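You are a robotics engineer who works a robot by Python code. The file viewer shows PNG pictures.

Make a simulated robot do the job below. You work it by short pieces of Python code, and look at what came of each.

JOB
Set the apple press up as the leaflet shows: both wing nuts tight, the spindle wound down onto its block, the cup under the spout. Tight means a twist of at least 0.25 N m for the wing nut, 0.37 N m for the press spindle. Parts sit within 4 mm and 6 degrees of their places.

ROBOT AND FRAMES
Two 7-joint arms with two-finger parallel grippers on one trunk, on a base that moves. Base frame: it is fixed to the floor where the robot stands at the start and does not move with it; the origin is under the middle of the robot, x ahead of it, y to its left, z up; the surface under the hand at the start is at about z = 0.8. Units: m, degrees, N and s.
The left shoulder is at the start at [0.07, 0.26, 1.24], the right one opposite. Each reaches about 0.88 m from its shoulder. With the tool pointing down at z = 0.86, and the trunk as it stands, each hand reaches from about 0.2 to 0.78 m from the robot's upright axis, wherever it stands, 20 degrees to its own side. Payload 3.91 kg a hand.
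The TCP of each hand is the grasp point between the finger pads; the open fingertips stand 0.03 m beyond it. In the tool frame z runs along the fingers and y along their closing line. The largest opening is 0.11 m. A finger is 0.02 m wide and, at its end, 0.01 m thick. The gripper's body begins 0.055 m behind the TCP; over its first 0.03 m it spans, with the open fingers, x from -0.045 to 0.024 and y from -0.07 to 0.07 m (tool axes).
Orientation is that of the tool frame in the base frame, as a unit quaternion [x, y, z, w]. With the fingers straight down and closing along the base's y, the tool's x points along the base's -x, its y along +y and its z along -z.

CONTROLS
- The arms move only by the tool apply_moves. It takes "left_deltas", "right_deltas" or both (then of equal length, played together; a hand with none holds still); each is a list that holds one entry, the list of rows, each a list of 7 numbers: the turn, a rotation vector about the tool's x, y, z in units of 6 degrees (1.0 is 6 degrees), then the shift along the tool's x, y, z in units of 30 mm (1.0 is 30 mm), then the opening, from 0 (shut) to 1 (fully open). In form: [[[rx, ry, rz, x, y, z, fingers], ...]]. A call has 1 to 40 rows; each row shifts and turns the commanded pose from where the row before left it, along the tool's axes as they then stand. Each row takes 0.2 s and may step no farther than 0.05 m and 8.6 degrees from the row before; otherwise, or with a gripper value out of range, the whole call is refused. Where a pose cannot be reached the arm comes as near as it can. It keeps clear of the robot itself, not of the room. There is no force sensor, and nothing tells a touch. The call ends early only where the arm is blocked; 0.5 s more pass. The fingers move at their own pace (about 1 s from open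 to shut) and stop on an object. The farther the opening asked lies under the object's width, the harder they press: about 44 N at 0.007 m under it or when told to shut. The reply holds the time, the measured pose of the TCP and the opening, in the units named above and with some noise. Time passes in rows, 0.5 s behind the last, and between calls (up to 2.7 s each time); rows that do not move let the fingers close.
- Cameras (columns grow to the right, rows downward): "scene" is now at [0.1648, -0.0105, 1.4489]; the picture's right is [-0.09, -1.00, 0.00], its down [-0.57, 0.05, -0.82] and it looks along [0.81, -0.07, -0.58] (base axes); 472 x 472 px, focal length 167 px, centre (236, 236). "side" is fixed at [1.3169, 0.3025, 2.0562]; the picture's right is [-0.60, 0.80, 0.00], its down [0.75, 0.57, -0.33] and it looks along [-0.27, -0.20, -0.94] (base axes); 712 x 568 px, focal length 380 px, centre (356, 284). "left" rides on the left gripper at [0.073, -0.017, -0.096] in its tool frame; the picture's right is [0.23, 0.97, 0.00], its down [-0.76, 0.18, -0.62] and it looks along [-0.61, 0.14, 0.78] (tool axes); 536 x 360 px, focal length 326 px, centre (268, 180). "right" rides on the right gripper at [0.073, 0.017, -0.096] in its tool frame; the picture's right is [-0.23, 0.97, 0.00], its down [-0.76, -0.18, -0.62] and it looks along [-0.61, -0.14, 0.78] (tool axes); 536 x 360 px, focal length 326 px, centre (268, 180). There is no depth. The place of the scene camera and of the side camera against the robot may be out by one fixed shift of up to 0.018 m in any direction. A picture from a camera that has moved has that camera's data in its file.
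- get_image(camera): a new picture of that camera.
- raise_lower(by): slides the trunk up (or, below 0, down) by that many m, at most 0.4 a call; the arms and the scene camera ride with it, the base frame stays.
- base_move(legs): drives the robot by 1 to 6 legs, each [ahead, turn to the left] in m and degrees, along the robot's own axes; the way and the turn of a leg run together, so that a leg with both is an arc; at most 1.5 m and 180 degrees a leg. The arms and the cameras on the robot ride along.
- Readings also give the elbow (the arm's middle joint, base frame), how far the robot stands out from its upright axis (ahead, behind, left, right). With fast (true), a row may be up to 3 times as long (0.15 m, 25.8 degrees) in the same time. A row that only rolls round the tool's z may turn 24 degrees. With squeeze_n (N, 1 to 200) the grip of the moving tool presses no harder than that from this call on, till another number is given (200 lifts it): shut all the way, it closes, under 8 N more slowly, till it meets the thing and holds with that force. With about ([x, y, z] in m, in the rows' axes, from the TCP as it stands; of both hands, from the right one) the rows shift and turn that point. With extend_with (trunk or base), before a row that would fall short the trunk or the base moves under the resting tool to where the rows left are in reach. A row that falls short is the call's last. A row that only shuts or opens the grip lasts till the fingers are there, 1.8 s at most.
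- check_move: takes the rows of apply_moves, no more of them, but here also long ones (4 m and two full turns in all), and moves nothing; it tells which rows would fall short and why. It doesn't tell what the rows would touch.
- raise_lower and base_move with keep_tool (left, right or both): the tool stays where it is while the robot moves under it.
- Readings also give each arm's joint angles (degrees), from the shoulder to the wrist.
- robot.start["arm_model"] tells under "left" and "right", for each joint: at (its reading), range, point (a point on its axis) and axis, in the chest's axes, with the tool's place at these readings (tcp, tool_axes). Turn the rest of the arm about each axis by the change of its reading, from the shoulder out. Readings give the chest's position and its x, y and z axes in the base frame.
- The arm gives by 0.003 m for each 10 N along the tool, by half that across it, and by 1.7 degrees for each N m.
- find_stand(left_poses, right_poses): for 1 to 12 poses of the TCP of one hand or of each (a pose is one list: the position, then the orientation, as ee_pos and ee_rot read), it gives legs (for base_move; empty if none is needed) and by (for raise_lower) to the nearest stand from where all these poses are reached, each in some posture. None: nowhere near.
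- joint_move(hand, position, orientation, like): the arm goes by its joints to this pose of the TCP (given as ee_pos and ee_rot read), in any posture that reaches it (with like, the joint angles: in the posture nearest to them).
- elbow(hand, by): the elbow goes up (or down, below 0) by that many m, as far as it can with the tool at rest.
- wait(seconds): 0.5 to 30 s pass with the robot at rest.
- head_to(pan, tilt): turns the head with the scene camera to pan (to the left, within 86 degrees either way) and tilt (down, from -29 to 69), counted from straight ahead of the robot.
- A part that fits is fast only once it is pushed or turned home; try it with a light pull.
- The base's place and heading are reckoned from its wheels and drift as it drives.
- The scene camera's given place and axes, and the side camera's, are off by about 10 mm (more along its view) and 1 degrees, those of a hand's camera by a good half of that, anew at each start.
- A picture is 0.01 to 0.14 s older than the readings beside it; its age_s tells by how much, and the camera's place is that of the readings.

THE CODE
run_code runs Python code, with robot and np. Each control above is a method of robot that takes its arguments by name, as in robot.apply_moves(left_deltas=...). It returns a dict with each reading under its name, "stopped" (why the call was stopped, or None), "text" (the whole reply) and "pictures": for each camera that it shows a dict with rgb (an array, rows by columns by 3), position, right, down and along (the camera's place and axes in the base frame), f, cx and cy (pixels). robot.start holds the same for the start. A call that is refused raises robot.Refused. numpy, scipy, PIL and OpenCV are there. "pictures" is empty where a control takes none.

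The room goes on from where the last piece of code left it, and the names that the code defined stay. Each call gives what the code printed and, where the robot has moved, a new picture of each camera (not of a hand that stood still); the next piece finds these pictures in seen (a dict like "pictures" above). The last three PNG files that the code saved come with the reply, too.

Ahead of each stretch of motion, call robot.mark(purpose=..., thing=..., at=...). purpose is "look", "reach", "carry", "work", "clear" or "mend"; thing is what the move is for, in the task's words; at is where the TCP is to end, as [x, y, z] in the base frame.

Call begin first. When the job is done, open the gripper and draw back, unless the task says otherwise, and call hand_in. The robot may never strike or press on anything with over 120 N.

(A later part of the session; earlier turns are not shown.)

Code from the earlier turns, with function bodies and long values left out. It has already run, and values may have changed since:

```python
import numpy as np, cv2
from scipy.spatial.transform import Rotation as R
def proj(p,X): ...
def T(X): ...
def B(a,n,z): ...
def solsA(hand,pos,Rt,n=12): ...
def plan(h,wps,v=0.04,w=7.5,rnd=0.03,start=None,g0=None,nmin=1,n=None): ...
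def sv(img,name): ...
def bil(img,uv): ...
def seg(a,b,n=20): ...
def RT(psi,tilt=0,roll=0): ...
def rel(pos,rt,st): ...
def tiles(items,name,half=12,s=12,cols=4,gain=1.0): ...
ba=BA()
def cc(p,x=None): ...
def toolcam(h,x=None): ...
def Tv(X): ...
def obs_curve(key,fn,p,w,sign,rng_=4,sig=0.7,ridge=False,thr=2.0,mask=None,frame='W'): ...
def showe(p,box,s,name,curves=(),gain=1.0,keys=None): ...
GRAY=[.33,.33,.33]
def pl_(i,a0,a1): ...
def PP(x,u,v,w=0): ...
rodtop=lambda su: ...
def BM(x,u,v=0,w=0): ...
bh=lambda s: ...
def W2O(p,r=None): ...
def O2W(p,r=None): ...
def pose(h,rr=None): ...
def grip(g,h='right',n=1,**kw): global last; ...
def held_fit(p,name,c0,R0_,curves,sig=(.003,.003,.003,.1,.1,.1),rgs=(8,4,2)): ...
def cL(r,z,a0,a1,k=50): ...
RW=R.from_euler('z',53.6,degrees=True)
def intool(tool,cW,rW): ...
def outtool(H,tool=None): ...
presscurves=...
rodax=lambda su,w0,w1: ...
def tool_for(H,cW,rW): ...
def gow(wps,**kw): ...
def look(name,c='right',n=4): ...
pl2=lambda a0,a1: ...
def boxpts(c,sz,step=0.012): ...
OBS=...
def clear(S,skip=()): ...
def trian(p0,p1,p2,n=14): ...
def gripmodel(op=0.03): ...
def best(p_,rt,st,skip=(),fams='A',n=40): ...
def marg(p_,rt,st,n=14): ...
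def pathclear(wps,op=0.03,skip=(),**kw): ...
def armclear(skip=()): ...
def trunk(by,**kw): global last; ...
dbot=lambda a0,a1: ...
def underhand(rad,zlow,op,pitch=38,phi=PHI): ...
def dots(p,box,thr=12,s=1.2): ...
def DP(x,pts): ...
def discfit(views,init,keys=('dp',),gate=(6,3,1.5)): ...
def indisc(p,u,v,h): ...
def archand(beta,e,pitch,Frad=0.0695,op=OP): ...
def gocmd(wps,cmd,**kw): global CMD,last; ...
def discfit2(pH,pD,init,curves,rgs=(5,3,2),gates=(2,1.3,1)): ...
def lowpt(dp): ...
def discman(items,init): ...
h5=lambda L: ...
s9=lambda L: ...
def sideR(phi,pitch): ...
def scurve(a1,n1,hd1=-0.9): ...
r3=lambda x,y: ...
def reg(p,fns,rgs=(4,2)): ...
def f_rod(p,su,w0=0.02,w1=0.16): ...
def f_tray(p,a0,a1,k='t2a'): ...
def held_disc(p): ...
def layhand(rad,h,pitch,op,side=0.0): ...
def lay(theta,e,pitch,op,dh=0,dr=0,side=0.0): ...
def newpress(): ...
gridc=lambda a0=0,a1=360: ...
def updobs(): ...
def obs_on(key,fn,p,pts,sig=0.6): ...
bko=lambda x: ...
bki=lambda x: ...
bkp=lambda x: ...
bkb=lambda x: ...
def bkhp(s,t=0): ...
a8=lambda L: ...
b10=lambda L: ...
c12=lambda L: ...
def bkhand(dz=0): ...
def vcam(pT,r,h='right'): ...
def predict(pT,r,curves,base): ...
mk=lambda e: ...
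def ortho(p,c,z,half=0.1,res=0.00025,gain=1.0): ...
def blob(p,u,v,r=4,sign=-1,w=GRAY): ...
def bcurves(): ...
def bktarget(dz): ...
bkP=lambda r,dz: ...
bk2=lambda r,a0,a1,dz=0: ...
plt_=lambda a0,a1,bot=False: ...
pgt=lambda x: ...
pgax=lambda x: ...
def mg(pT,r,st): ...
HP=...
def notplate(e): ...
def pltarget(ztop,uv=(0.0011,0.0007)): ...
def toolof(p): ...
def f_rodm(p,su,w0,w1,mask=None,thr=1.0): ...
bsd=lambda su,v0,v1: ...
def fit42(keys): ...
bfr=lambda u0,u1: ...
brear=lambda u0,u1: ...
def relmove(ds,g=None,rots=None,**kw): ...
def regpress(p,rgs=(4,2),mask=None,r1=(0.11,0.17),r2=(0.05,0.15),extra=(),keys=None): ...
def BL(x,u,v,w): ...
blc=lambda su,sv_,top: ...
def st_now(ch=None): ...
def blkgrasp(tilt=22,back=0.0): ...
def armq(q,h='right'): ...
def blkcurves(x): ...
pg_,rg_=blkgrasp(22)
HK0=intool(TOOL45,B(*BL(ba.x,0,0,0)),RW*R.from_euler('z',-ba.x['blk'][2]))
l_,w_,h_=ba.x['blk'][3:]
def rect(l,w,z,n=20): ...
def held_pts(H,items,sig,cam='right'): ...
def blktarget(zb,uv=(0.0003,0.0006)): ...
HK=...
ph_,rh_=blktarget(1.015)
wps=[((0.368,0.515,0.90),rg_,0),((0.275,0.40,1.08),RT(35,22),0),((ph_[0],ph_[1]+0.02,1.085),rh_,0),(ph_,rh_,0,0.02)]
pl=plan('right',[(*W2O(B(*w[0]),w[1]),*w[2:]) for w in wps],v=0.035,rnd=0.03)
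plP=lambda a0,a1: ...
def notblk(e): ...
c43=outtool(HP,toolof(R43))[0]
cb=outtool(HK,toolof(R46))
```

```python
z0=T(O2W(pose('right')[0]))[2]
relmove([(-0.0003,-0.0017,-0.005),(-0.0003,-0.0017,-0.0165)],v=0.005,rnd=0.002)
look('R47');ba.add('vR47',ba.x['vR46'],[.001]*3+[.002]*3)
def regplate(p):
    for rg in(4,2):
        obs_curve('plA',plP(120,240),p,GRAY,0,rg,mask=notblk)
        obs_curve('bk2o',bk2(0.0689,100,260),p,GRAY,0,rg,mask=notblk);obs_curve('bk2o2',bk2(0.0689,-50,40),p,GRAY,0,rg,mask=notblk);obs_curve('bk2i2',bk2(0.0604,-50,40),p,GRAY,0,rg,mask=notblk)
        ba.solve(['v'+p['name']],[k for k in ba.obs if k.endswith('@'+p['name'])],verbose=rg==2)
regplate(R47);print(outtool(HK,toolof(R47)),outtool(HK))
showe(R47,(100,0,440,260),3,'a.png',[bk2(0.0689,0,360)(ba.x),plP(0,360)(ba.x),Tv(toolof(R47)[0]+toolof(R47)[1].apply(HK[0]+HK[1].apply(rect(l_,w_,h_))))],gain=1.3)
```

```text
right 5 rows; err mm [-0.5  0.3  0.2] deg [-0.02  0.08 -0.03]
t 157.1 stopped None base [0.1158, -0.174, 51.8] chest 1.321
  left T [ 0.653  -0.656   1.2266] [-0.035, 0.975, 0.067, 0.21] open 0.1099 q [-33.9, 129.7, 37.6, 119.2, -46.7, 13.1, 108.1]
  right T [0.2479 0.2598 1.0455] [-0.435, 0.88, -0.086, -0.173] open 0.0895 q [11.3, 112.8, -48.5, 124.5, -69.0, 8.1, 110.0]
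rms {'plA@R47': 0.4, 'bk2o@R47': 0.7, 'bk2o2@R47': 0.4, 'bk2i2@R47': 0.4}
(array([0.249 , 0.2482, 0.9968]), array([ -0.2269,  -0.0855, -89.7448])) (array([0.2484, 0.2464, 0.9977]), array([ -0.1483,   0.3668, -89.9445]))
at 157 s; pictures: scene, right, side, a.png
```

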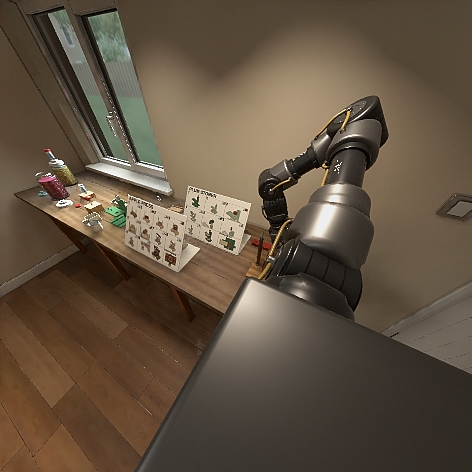

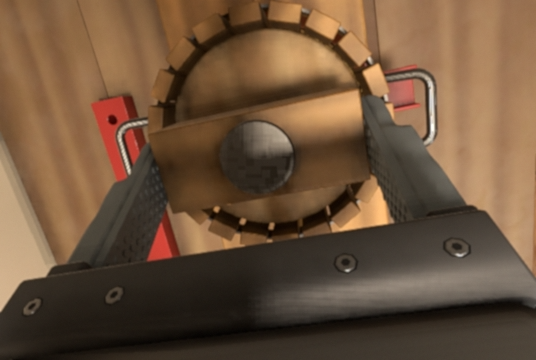

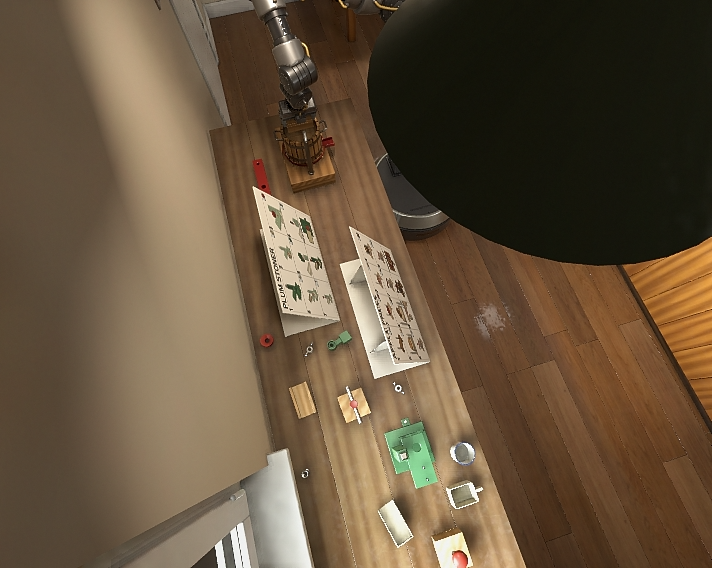

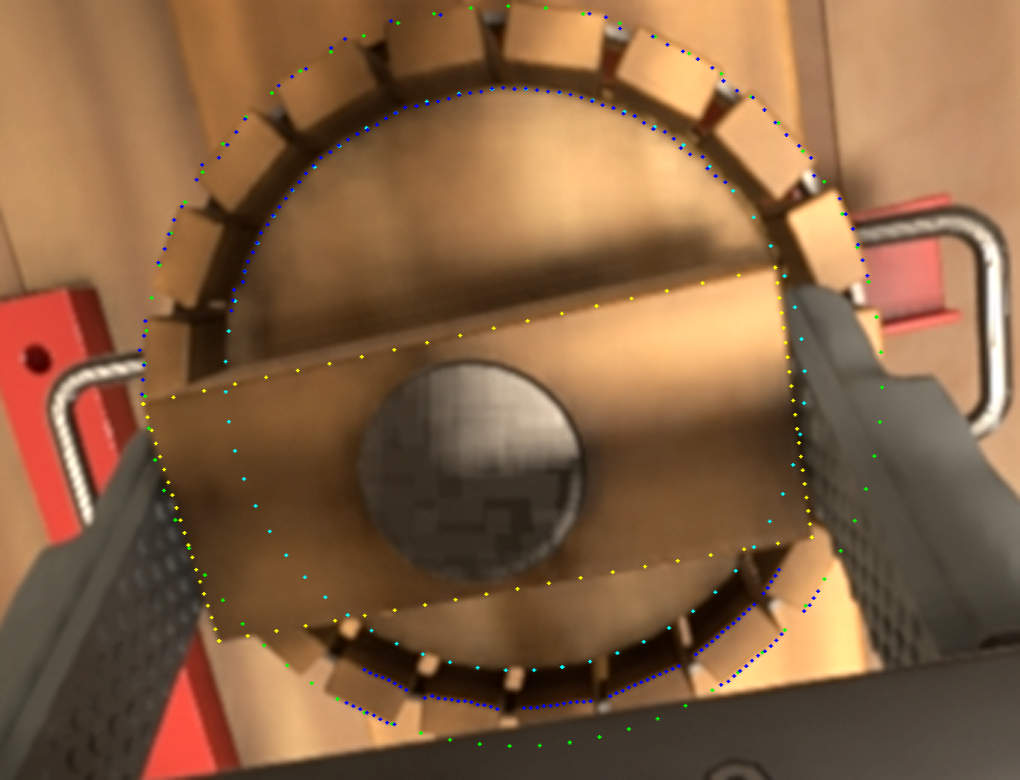

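```python
relmove([(0,0,-0.0205)],v=0.007)
look('R48');ba.add('vR48',ba.x['vR47'],[.001]*3+[.002]*3)
regplate(R48);print(outtool(HK,toolof(R48)),outtool(HK))
showe(R48,(100,0,440,260),3,'a.png',[bk2(0.0689,0,360)(ba.x),plP(0,360)(ba.x),Tv(toolof(R48)[0]+toolof(R48)[1].apply(HK[0]+HK[1].apply(rect(l_,w_,h_))))],gain=1.3)
```

```text
right 5 rows; err mm [ 1.6 -2.6  1.5] deg [ 0.01 -0.11 -0.04]
t 158.3 stopped None base [0.1158, -0.174, 51.8] chest 1.32
  left T [ 0.6528 -0.657   1.2264] [-0.035, 0.975, 0.067, 0.21] open 0.1099 q [-33.9, 129.7, 37.5, 119.3, -46.7, 13.1, 108.1]
  right T [0.2467 0.2612 1.0264] [-0.435, 0.88, -0.086, -0.172] open 0.0895 q [10.4, 110.4, -49.5, 123.0, -68.2, 5.9, 109.8]
rms {'plA@R48': 0.4, 'bk2o@R48': 0.6, 'bk2o2@R48': 0.5, 'bk2i2@R48': 0.5}
(array([0.249 , 0.249 , 0.9786]), array([ -0.0701,  -0.2749, -89.8563])) (array([0.2473, 0.2493, 0.9787]), array([ -0.1496,   0.2406, -89.9849]))
at 158 s; pictures: scene, right, side, a.png
```

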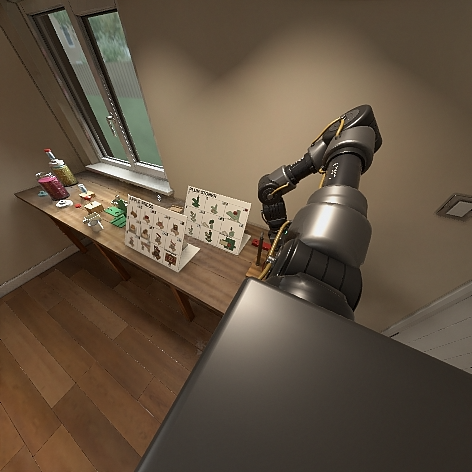

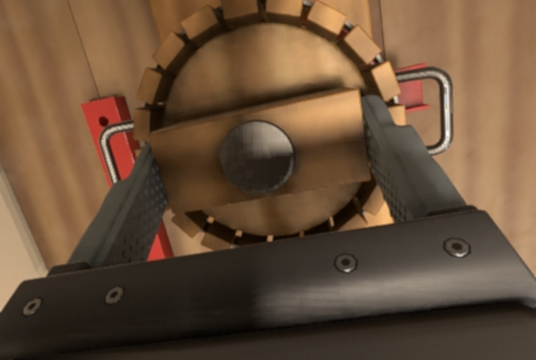

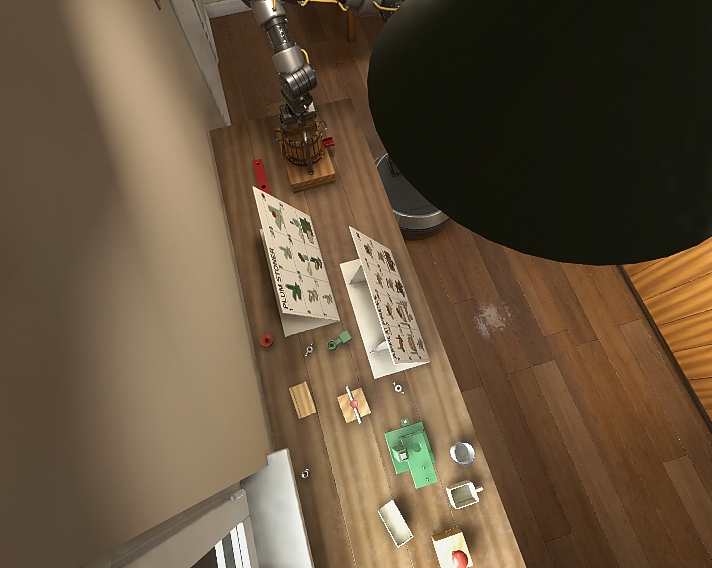

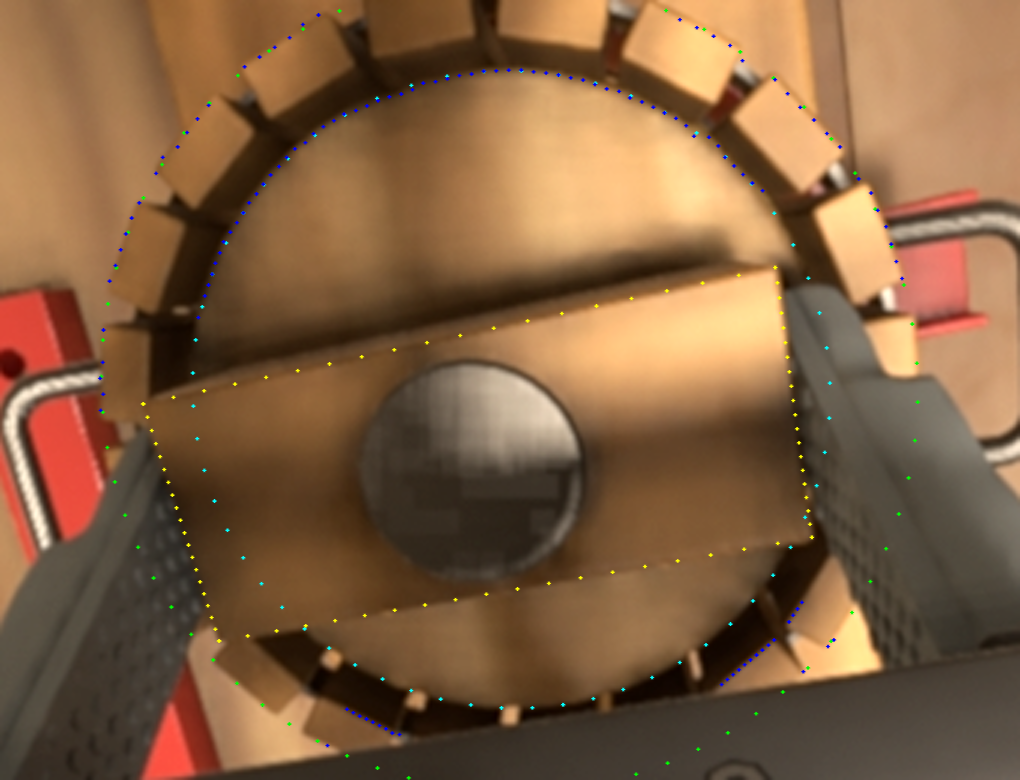

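```python
OBS['block']=boxpts([*PP(ba.x,0.001,0)[:2],0.997],[0.038,0.09,0.038])
bm=ba.x['beam'];rb_=RT(-np.degrees(bm[2]));pbg=(bm[0],bm[1],0.832);pbh=(bm[0]-0.0,bm[1],0.90)
pn=T(O2W(pose('right')[0]));rn=O2W(*pose('right'))[1]
wps=[((pn[0],pn[1],1.10),rn,0.93),((0.27,0.40,1.09),RT(0,8),0.7),((0.315,0.436,0.97),rb_,0.58),(pbh,rb_,0.55)]
print(pathclear(wps,g0=0.93,skip=('block',)),pathclear(wps,g0=0.93))
for P_ in(pbh,pbg):
    Q,_=solsA('right',*rel(B(*P_),rb_,st_now()),n=10)
    for q in Q[np.argsort(Q[:,2])][::2]: print(q.round(),*armq(q))
    print()
```

```text
[(0.026, 'basket'), (0.03, 'rods'), (0.062, 'board'), (0.071, 'table')] [(0.006, 'block'), (0.026, 'basket'), (0.03, 'rods'), (0.062, 'board')]
[ 42.  92. -88.  68. -46.  17.  74.] [0.195  0.2933 1.3089] [0.3244 0.4389 1.0905] [(0.105, 'basket'), (0.113, 'plum')]
[ 11.  93. -60.  69. -43.  18.  76.] [0.1999 0.2933 1.3148] [0.3244 0.4389 1.0905] [(0.105, 'basket'), (0.113, 'plum')]
[-22.  96. -35.  71. -35.  21.  82.] [0.2138 0.2926 1.3282] [0.3245 0.4389 1.0905] [(0.105, 'basket'), (0.113, 'plum')]
[-48.  83.  19.  64. -62.   8.  62.] [0.1739 0.2902 1.2726] [0.3244 0.4389 1.0905] [(0.105, 'basket'), (0.113, 'plum')]
[-60.  85.  25.  66. -56.  11.  66.] [0.1803 0.2919 1.2864] [0.3244 0.4389 1.0905] [(0.105, 'basket'), (0.113, 'plum')]

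[  44.   84. -103.   60.  -33.   21.   79.] [0.2276 0.2874 1.2643] [0.3245 0.4389 1.0225] [(0.067, 'basket'), (0.085, 'block')]
[  3.  81. -47.  56. -47.  15.  66.] [0.2084 0.2848 1.2415] [0.3245 0.4389 1.0225] [(0.067, 'basket'), (0.08, 'block')]
[ -7.  78. -27.  53. -55.  10.  59.] [0.1996 0.2812 1.2247] [0.3245 0.4389 1.0225] [(0.067, 'basket'), (0.074, 'block')]
[-11.  74. -11.  49. -63.   1.  50.] [0.1929 0.2754 1.2043] [0.3245 0.4389 1.0225] [(0.062, 'rods'), (0.065, 'basket')]
at 158 s; pictures: none, as the robot has not moved
```

```python
robot.mark(purpose='clear',thing='wooden block',at=[float(v) for v in W2O(B(pn[0],pn[1],1.10))])
grip(0.93)
robot.mark(purpose='reach',thing='red beam',at=[float(v) for v in W2O(B(*pbg))])
gow(wps,v=0.035,rnd=0.025)
armclear()
look('R49');look('D49','side')
ba.add('bmd',[0.13,0.018],[.005,.003])
bme=lambda sv_,u0,u1,w=0:(lambda x:BM(x,np.linspace(u0,u1,30),sv_*x['bmd'][1],w))
showe(R49,(0,0,536,300),2.5,'a.png',[bme(1,-0.13,0.13)(ba.x),bme(-1,-0.13,0.13)(ba.x),np.array([bh(s)(ba.x) for s in(-1,0,1)])],gain=1.3)
```

```text
opening 0.1026 stopped None T [0.2553 0.2471 1.0251]
right 14 rows; err mm [0.2 0.6 0.8] deg [ 0.21 -0.22  0.17]
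t 162.6 stopped None base [0.1158, -0.174, 51.8] chest 1.3222
  left T [ 0.653  -0.6562  1.2266] [-0.035, 0.975, 0.067, 0.21] open 0.1099 q [-33.9, 129.7, 37.6, 119.2, -46.7, 13.1, 108.1]
  right T [0.3177 0.4492 0.8998] [-0.435, 0.901, 0.0, 0.002] open 0.061 q [18.7, 92.3, -66.7, 68.9, -44.2, 17.7, 74.9]
elbow [0.2001 0.2918 1.3134] wrist [0.3279 0.4365 1.0914] arm [(0.115, 'basket'), (0.12, 'plum')] hand [(0.053, 'basket'), (0.062, 'board'), (0.072, 'table')]
at 163 s; pictures: scene, right, side, a.png
```

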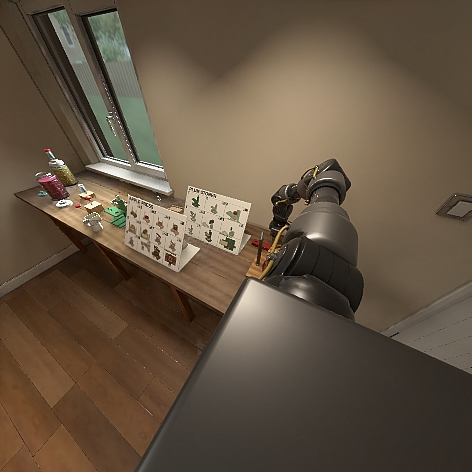

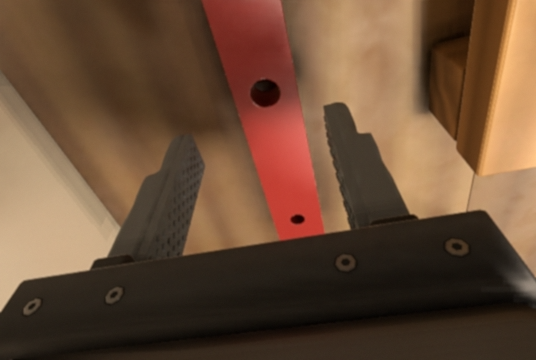

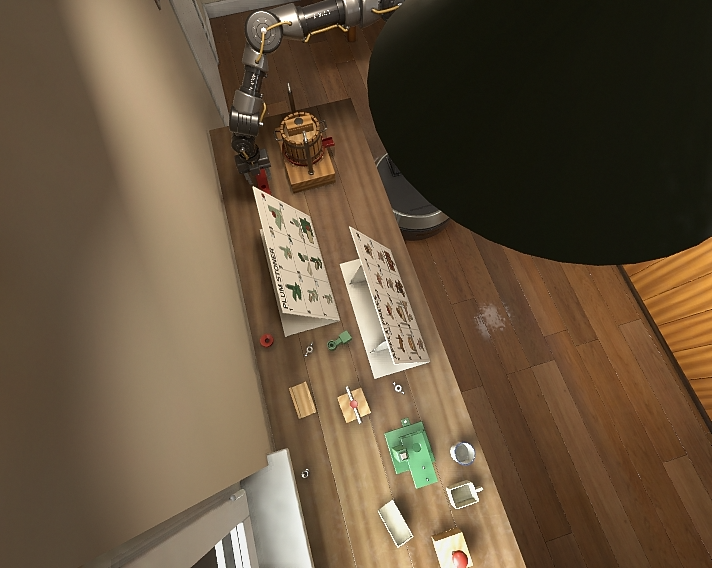

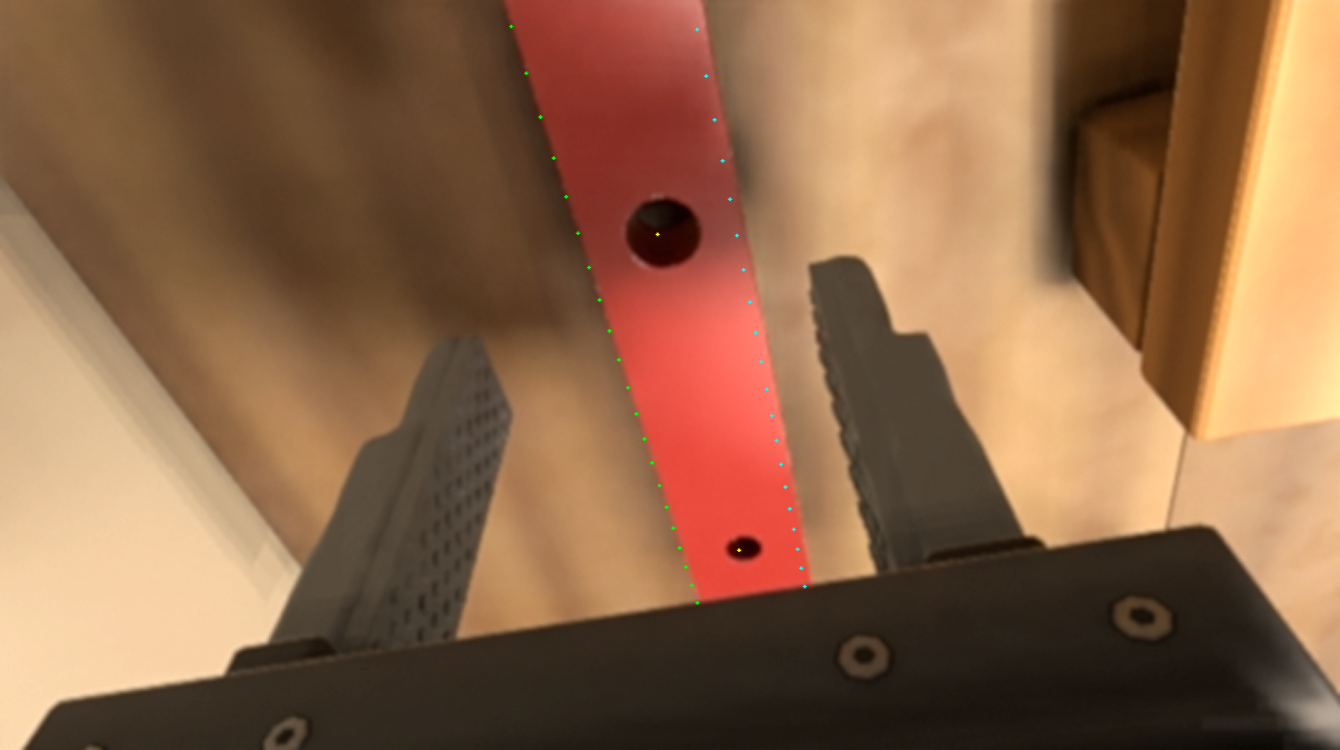

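```python
for k in list(ba.obs):
    if k.startswith('bh'): ba.obs.pop(k)
ba.add('beam',ba.x['beam'].copy(),[.003,.003,.01,.0007]);ba.add('hr',[0.0085,0.0057],[.002,.002])
bhc=lambda s,i:(lambda x:BM(x,*(cL(x['hr'][i],0,0,355,40)+[s*x['pdim'][0],0,0]).T))
for rg in(4,2):
    obs_curve('bme+',bme(1,-0.035,0.11),R49,[1,-1.5,0],0,rg);obs_curve('bme-',bme(-1,-0.035,0.11),R49,[1,-1.5,0],0,rg)
    obs_curve('bhc0',bhc(0,0),R49,[1,0,0],0,rg);obs_curve('bhc1',bhc(1,1),R49,[1,0,0],0,min(rg,3))
    ba.solve(['beam','bmd','hr'],[k for k in ba.obs if k.endswith('@R49')],verbose=rg==2)
ba.p('beam','bmd','hr')
bm=ba.x['beam'];rb_=RT(-np.degrees(bm[2]));pbg=(bm[0],bm[1],0.8325)
gow([(pbg,rb_,0.5)],v=0.02)
grip(0)
look('R50');TOOL50=O2W(*pose('right'))
HM0=intool(TOOL50,B(*BM(ba.x,0)),RW*R.from_euler('z',-bm[2]));print(HM0[0])
def bmcurves():
    w=ba.x['bmd'][1];return [(seg([-0.045,s*w,0],[0.06,s*w,0],50),[1,-1.5,0],0) for s in(-1,1)]+[(cL(ba.x['hr'][0],0,0,355,60),[1,0,0],0)]
HM,im=held_fit(R50,'hm',HM0[0],HM0[1],bmcurves(),sig=(.002,.002,.0007,.005,.005,.02),rgs=(5,3,2));sv(im,'a.png');print(HM[0])
```

```text
rms {'bme+@R49': 0.2, 'bme-@R49': 0.2, 'bhc0@R49': 0.2, 'bhc1@R49': 0.1}
beam [0.3287 0.435  0.019  0.8223] +- [0.0003 0.0001 0.0017 0.0004]
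bmd [0.13  0.019] +- [0.005  0.0001]
hr [0.0086 0.0052] +- [0.0001 0.0002]
right 5 rows; err mm [ 0.4 -1.5 -1.2] deg [-0.01  0.01 -0.02]
t 163.9 stopped None base [0.1159, -0.174, 51.8] chest 1.3222
  left T [ 0.653  -0.6561  1.2266] [-0.035, 0.975, 0.067, 0.21] open 0.1099 q [-33.9, 129.7, 37.6, 119.2, -46.7, 13.1, 108.1]
  right T [0.3167 0.4507 0.8299] [-0.435, 0.901, -0.001, -0.001] open 0.056 q [17.2, 82.6, -67.8, 57.7, -41.5, 17.8, 71.5]
opening 0.038 stopped None T [0.3282 0.4367 0.8304]
[-0.0004  0.0017  0.0082]
rms {'hm0@R50': 0.3, 'hm1@R50': 0.8, 'hm2@R50': 0.3}
hm [-0.0003 -0.0014  0.0004 -0.0013 -0.0007  0.0084] +- [0.0003 0.0001 0.0004 0.0049 0.0046 0.0027]
[-0.0007  0.0002  0.0086]
at 165 s; pictures: scene, right, side, a.png
```

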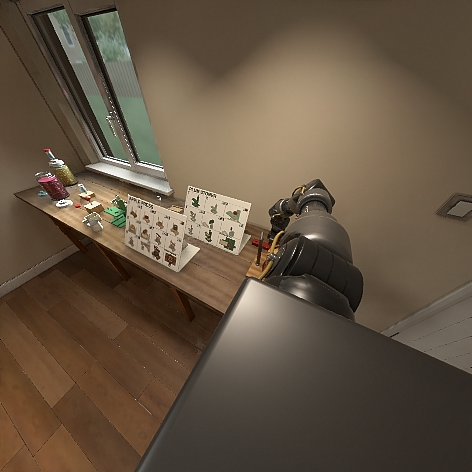

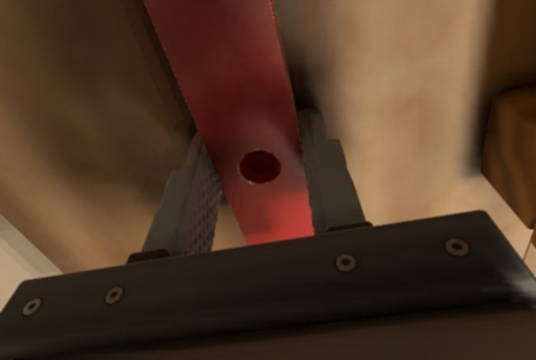

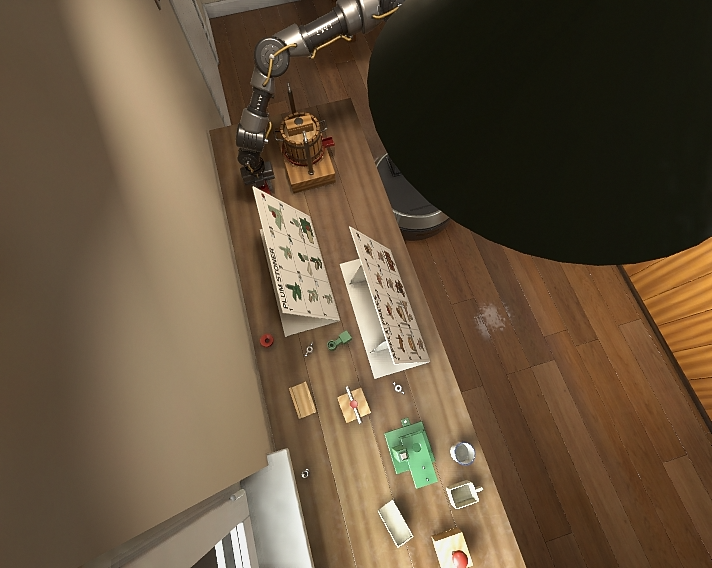

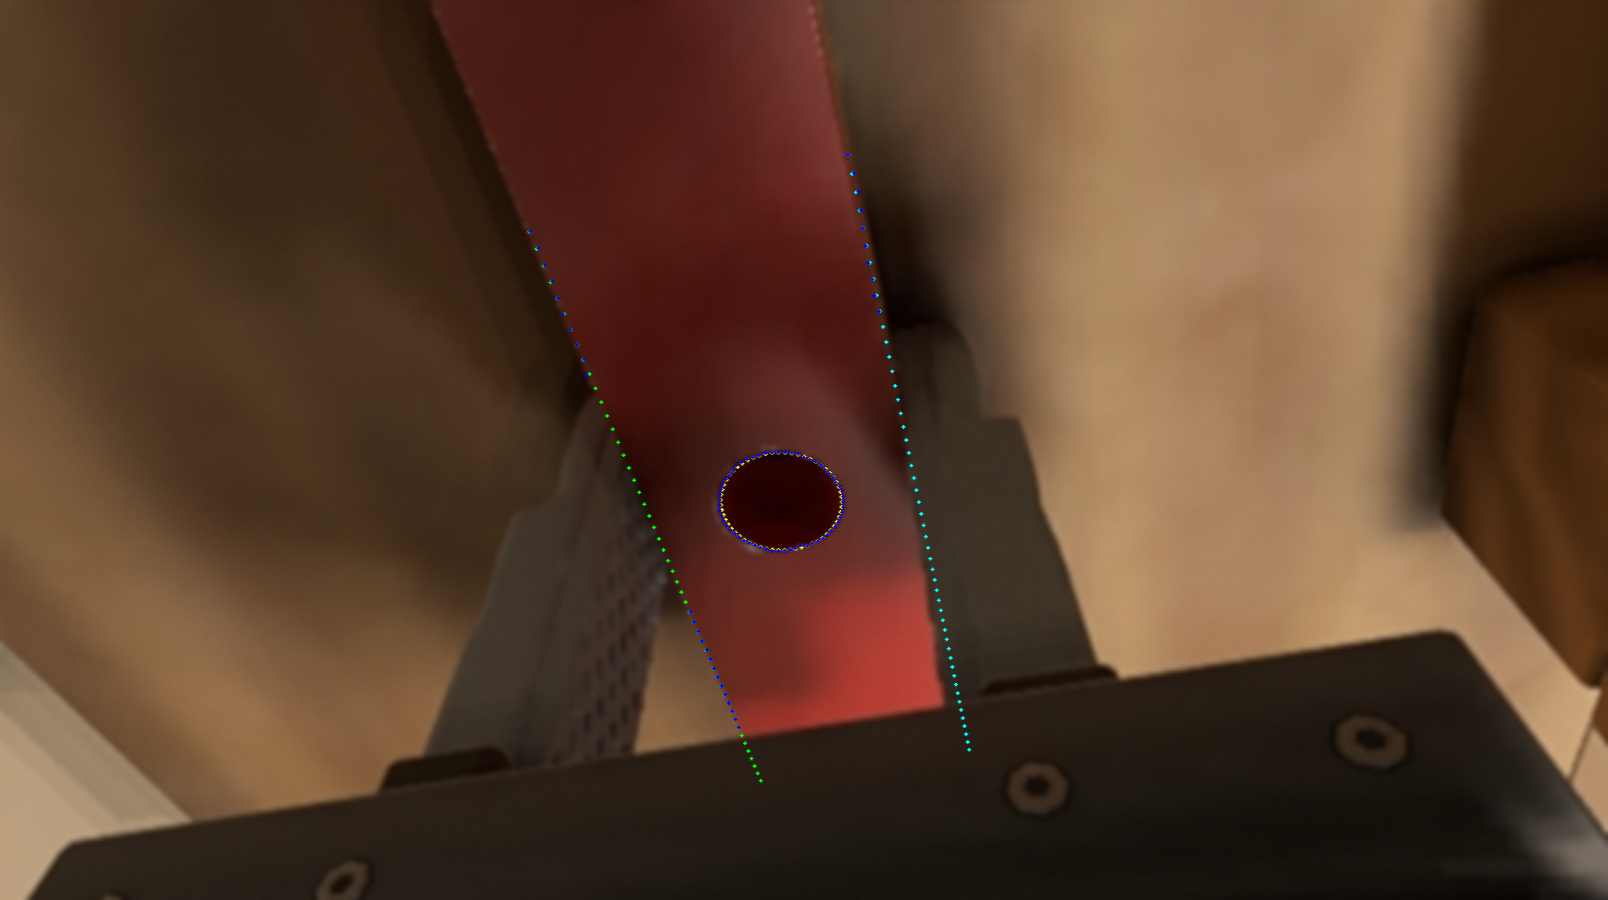

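```python
def bmtarget(zb,dv=0):
    pw,rw=tool_for(HM,B(*PP(ba.x,0,dv,zb+0.0235-ba.x['press'][3])),RW*R.from_euler('z',-ba.x['press'][2]));return tuple(T(pw)),rw
ph_,rh_=bmtarget(1.0915)
robot.mark(purpose='carry',thing='red beam',at=[float(v) for v in W2O(B(*bmtarget(1.047)[0]))])
wps=[((0.322,0.437,0.88),rb_,0),((0.27,0.42,1.06),rh_,0),((0.255,0.38,1.15),rh_,0),((ph_[0],ph_[1]+0.03,1.15),rh_,0),(ph_,rh_,0,0.02)]
print(pathclear([(w[0],w[1],0.35) for w in wps],rnd=0.03,g0=0.35))
pl=plan('right',[(*W2O(B(*w[0]),w[1]),*w[2:]) for w in wps],v=0.035,rnd=0.025)
o=[]
for p,r,g in pl:
    p,r=O2W(p,r);S=np.c_[Tv(p+r.apply(HM[0]+HM[1].apply(rect(0.132,0.019,-0.0235,30)))),np.zeros(120)];o.append((T(p).round(3).tolist(),clear(S)[0]))
print(*o,sep='\n')
```

```text
[(0.018, 'table'), (0.044, 'basket'), (0.06, 'board'), (0.078, 'block')]
([0.326, 0.437, 0.846], (0.014, 'table'))
([0.322, 0.436, 0.877], (0.046, 'table'))
([0.313, 0.434, 0.91], (0.077, 'plum'))
([0.304, 0.431, 0.942], (0.069, 'plum'))
([0.295, 0.428, 0.975], (0.068, 'plum'))
([0.285, 0.425, 1.007], (0.065, 'basket'))
([0.276, 0.422, 1.039], (0.069, 'basket'))
([0.268, 0.414, 1.071], (0.083, 'basket'))
([0.263, 0.401, 1.102], (0.099, 'plum'))
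([0.258, 0.388, 1.132], (0.112, 'block'))
([0.254, 0.36, 1.15], (0.092, 'rods'))
([0.251, 0.327, 1.15], (0.062, 'rods'))
([0.248, 0.293, 1.149], (0.038, 'rods'))
([0.247, 0.27, 1.141], (0.026, 'rods'))
([0.247, 0.255, 1.129], (0.015, 'rods'))
([0.247, 0.249, 1.124], (0.014, 'rods'))
at 165 s; pictures: none, as the robot has not moved
```

```python
gow(wps,v=0.035,rnd=0.025)
look('R51',n=6);ba.add('vR51',np.zeros(6),[.0015]*3+[.003]*3)
def bmcurves():
    w=ba.x['bmd'][1];return [(seg([-0.068,s*w,0],[0.05,s*w,0],70),[1,-1.5,0],0) for s in(-1,1)]+[(cL(ba.x['hr'][0],0,0,355,60),[1,0,0],0)]
HM1,im=held_fit(R51,'hm',HM[0],HM[1],bmcurves(),sig=(.001,.001,.0005,.005,.005,.02),rgs=(3,2));sv(im,'b.png');print(HM1[0],HM1[1].as_euler('zyx',degrees=True))
print(outtool(HM1))
showe(R51,(0,0,536,300),2.5,'a.png',[bk2(0.0689,0,360)(ba.x),bk2(0.0604,0,360)(ba.x),plP(0,360)(ba.x),rodax(1,0,0.2154)(ba.x),presscurves(ba.x)[0]],gain=1.3)
```

```text
right 16 rows; err mm [-0.2  1.1  1.2] deg [-0.44  0.01  0.15]
t 169.6 stopped None base [0.1158, -0.1741, 51.8] chest 1.3208
  left T [ 0.6523 -0.6553  1.2282] [-0.035, 0.975, 0.067, 0.209] open 0.1099 q [-33.9, 129.7, 37.6, 119.2, -46.7, 13.1, 108.1]
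  right T [0.2394 0.2602 1.125 ] [-0.442, 0.897, -0.003, -0.001] open 0.038 q [28.6, 135.8, -67.0, 132.5, -44.4, 11.9, 100.0]
rms {'hm0@R51': 0.2, 'hm1@R51': 1.2, 'hm2@R51': 0.5}
hm [-0.0002 -0.      0.0003 -0.0015 -0.0064 -0.0054] +- [0.0003 0.0001 0.0003 0.0049 0.0044 0.0022]
[-0.0009  0.0002  0.0089] [-179.6211    0.3001  179.936 ]
(array([0.2487, 0.248 , 1.1159]), array([-0.175 , -0.0114,  0.3243]))
at 170 s; pictures: scene, right, side, b.png, a.png
```

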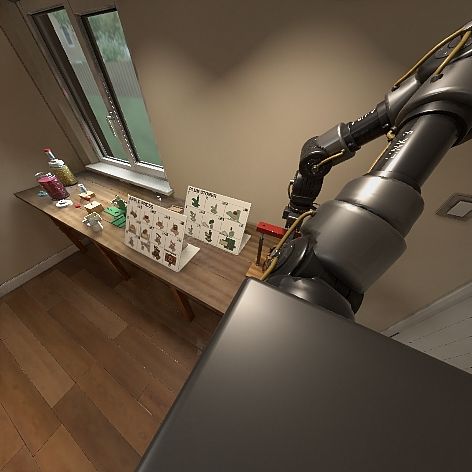

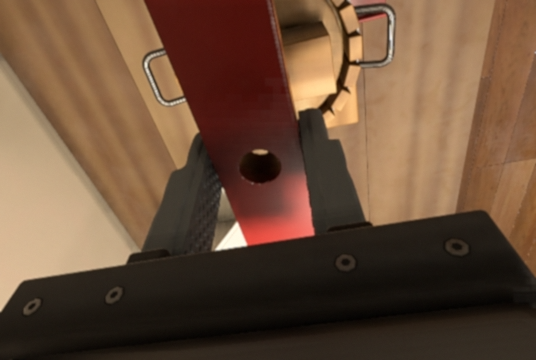

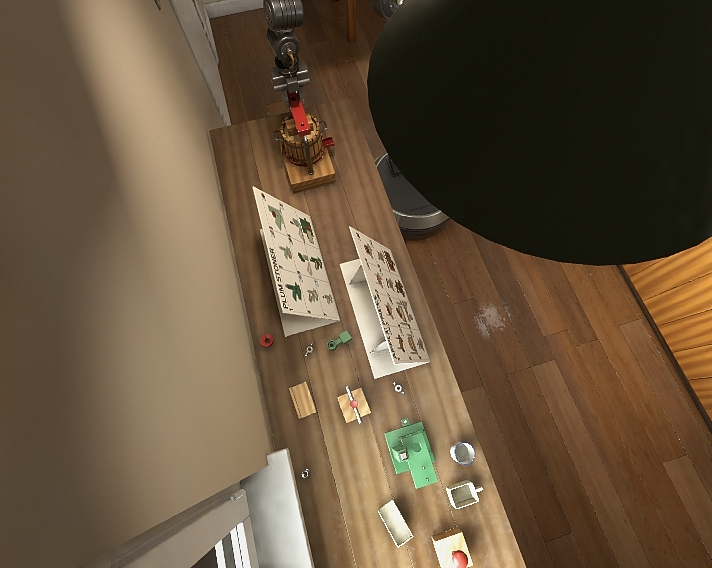

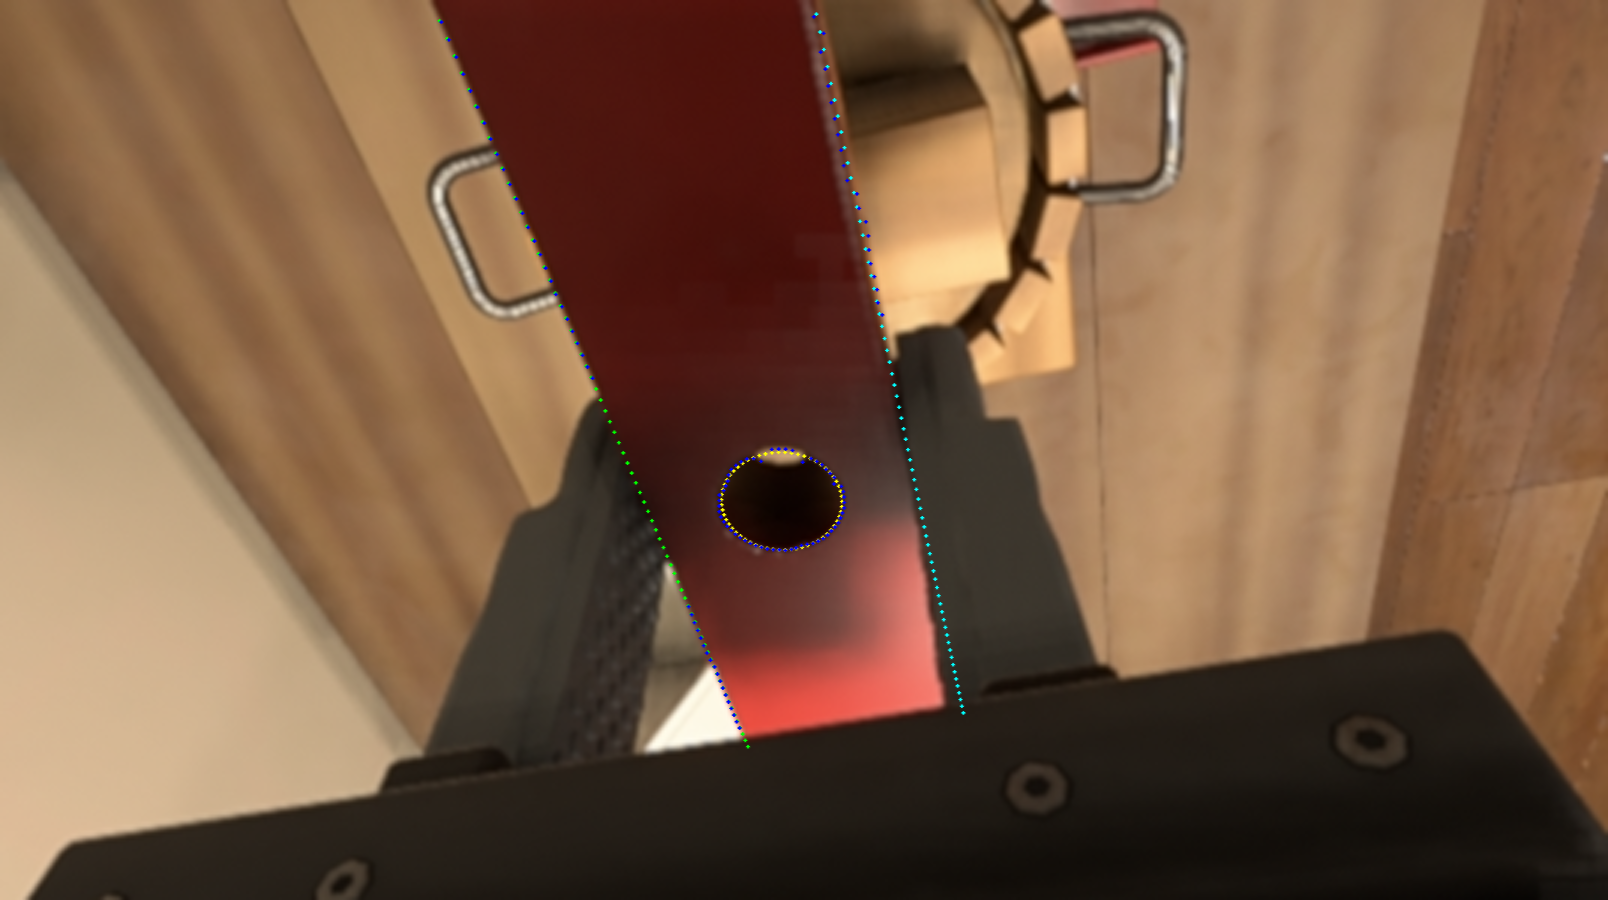

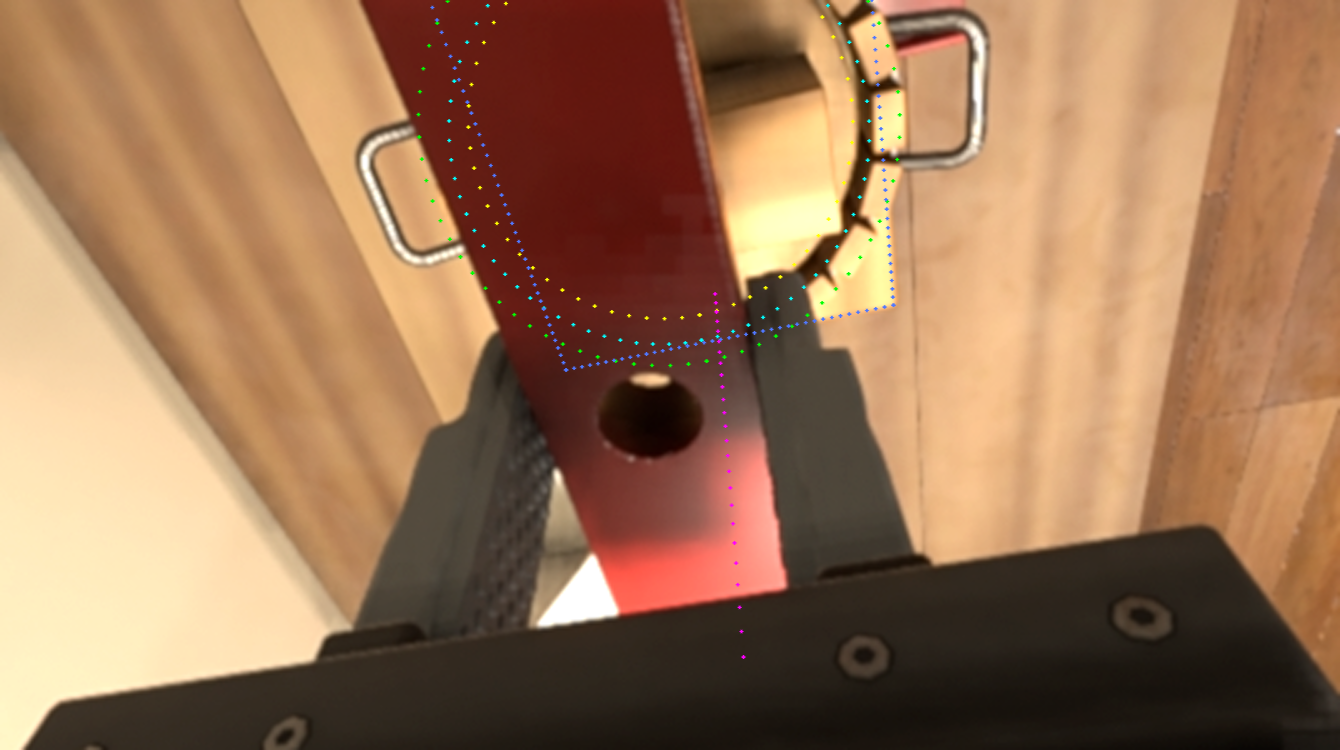

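```python
def notbeam(e):
    hull=cv2.convexHull(proj(toolcam('right'),np.vstack([HM[0]+HM[1].apply(rect(0.07,0.019,z)) for z in(0,-0.0235)])).astype(np.float32))
    return np.array([cv2.pointPolygonTest(hull,(float(a),float(b)),True)<-4 for a,b in e])
tl=toolof(R48);BKW=(tl[0]+tl[1].apply(HK[0]),tl[1]*HK[1])
blkE=lambda p0,p1:(lambda x:Tv(BKW[0]+BKW[1].apply(seg(p0,p1,20))))
def regbeam(p,rgs=(3,2)):
    for rg in rgs:
        obs_curve('bk2o',bk2(0.0689,-110,-40),p,GRAY,0,rg,mask=notbeam);obs_curve('bk2i',bk2(0.0604,-115,-40),p,GRAY,0,rg,mask=notbeam);obs_curve('plA',plP(-100,-40),p,GRAY,0,min(rg,2),mask=notbeam)
        obs_curve('pk0',pl_(0,0.36,0.62),p,GRAY,1,rg,ridge=True,thr=0.4,mask=notbeam);obs_curve('pk2',pl2(0.25,0.52),p,GRAY,1,rg,ridge=True,thr=0.4,mask=notbeam)
        obs_curve('bs+',bsd(1,-0.08,-0.05),p,[1,0,-1],0,rg,thr=1);obs_curve('bfr',bfr(0.095,0.13),p,[1,0,-1],0,rg,thr=1)
        obs_curve('blkn',blkE([-l_,-w_,h_],[-0.02,-w_,h_]),p,GRAY,0,rg,mask=notbeam)
        ba.solve(['v'+p['name']],[k for k in ba.obs if k.endswith('@'+p['name'])],verbose=rg==rgs[-1])
    ba.p('v'+p['name'])
regbeam(R51)
blc_=Tv(BKW[0]+BKW[1].apply(rect(l_,w_,h_)))
showe(R51,(250,0,400,150),6,'a.png',[bk2(0.0689,0,360)(ba.x),bk2(0.0604,0,360)(ba.x),plP(0,360)(ba.x),blc_,presscurves(ba.x)[0]],gain=1.2)
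print(outtool(HM1,toolof(R51)),ba.x['press'])
# profiles across both long edges of the beam
tc=toolcam('right')
for s in(-1,1):
    for u in(-0.066,-0.05,-0.035,0.04):
        ys=s*np.linspace(0.016,0.022,25);P_=HM1[0]+HM1[1].apply(np.c_[np.full(25,u),ys,np.zeros(25)]);I=bil(R51['rgb'],proj(tc,P_)[None])[0]
        print(s,u,I[:,1].round().astype(int).tolist())
```

```text
rms {'bk2o@R51': 0.4, 'bk2i@R51': 0.3, 'plA@R51': 0.3, 'pk0@R51': 0.2, 'pk2@R51': 0.2, 'bs+@R51': 0.2, 'bfr@R51': 0.1, 'blkn@R51': 0.3}
vR51 [-0.0014 -0.001  -0.0018 -0.0022 -0.0015 -0.0016] +- [0.0004 0.0006 0.0005 0.0018 0.0009 0.0022]
(array([0.2476, 0.2491, 1.1143]), array([-0.2556, -0.1535,  0.4081])) [0.2479 0.2487 0.0023 0.8679]
-1 -0.066 [23, 24, 24, 24, 24, 25, 26, 26, 26, 26, 30, 55, 90, 118, 130, 130, 126, 124, 122, 121, 119, 118, 117, 117, 117]
-1 -0.05 [24, 24, 24, 24, 24, 24, 25, 26, 25, 24, 30, 53, 87, 120, 140, 142, 141, 138, 137, 135, 133, 132, 130, 127, 125]
-1 -0.035 [22, 22, 22, 22, 23, 23, 24, 24, 23, 25, 32, 60, 98, 126, 147, 153, 152, 149, 148, 146, 144, 142, 140, 139, 138]
-1 0.04 [76, 76, 76, 76, 76, 76, 76, 77, 76, 84, 95, 120, 149, 183, 212, 232, 245, 247, 249, 248, 248, 248, 248, 248, 248]
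1 -0.066 [18, 18, 18, 18, 19, 19, 18, 18, 19, 20, 23, 33, 45, 56, 63, 63, 51, 45, 53, 66, 69, 69, 67, 66, 67]
1 -0.05 [18, 17, 17, 17, 18, 25, 41, 59, 71, 78, 73, 64, 65, 80, 86, 73, 52, 38, 33, 35, 35, 35, 35, 36, 36]
1 -0.035 [25, 26, 26, 26, 28, 35, 45, 53, 58, 57, 52, 55, 70, 87, 103, 120, 134, 140, 143, 144, 145, 147, 149, 151, 153]
1 0.04 [107, 84, 62, 46, 41, 42, 43, 44, 43, 42, 41, 41, 41, 41, 41, 41, 41, 41, 40, 40, 41, 41, 41, 41, 41]
at 170 s; pictures: a.png
```

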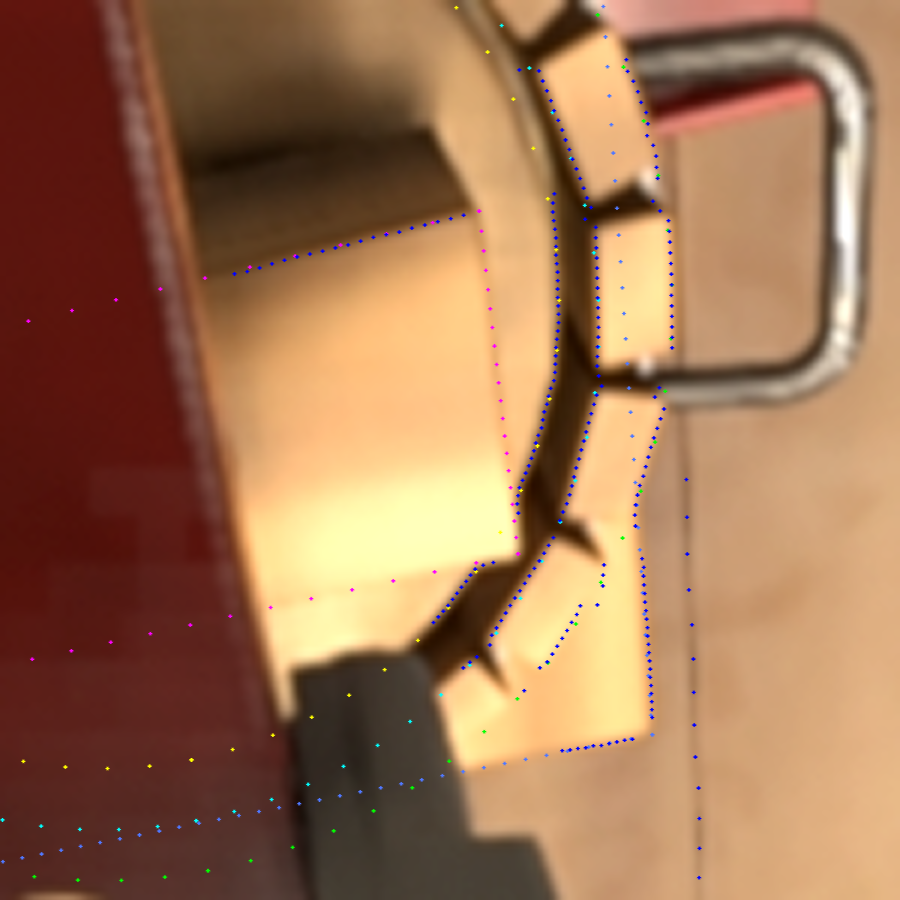

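```python
from scipy.ndimage import gaussian_filter1d as gf1
def beamedges(p,H):
    out=[]
    for s,us,lo,hi,mode in((-1,np.r_[np.linspace(-0.064,-0.022,40),np.linspace(0.022,0.044,20)],0.017,0.021,'rise'),(1,np.linspace(-0.056,-0.022,40),0.0165,0.0183,'rise')):
        pts_=[]
        for u in us:
            ys=s*np.linspace(lo-0.001,hi+0.001,121);P_=H[0]+H[1].apply(np.c_[np.full(121,u),ys,np.zeros(121)]);uv=proj(tc,P_);I=bil(p['rgb'],uv[None])[0][:,1]
            g=gf1(I,5,order=1);m=(np.abs(ys)>lo)&(np.abs(ys)<hi);i=np.argmax(np.where(m,g,-9));a,b,c_=g[i-1:i+2];t=i+0.5*(a-c_)/(a-2*b+c_-1e-9)
            pts_.append([u,np.interp(t,np.arange(121),ys),np.interp(t,np.arange(121),uv[:,0]),np.interp(t,np.arange(121),uv[:,1])])
        out.append(np.array(pts_))
    return out
E=beamedges(R51,HM1)
for e in E: print(np.polyfit(e[:,0],e[:,1],1),np.std(e[:,1]-np.polyval(np.polyfit(e[:,0],e[:,1],1),e[:,0])))
print(HM[1].as_euler('zyx',degrees=True),HM0[1].as_euler('zyx',degrees=True))
E=beamedges(R50,HM1)
for e in E: print(np.polyfit(e[:,0],e[:,1],1),np.std(e[:,1]-np.polyval(np.polyfit(e[:,0],e[:,1],1),e[:,0])))
tiles([(R34,409.6,32.1,1.3),(R49,297.5,219,1.3),(R42,24,215,1.3),(R36,276,118,1.5)],'a.png',half=24,s=8,cols=4)
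for v,X in((R34,bh(-1)(ba.x)),(R42,PP(ba.x,0.1083,0,0.179)),(R36,rodtop(1)(ba.x))):
    print((B(*X)-cc(v)['position'])@cc(v)['along']/326)
```

```text
[-0.0015 -0.019 ] 9.411412339550669e-05
[-0.0048  0.0173] 0.00012622530211378754
[-179.9297   -0.0642 -179.98  ] [-179.4499   -0.1054 -179.9055]
[-0.0046 -0.019 ] 0.0006953041845477224
[0.0306 0.0191] 0.0005128524203962868
0.0008405943511958127
0.0004381469788469686
0.0005811923424261974
at 170 s; pictures: a.png
```

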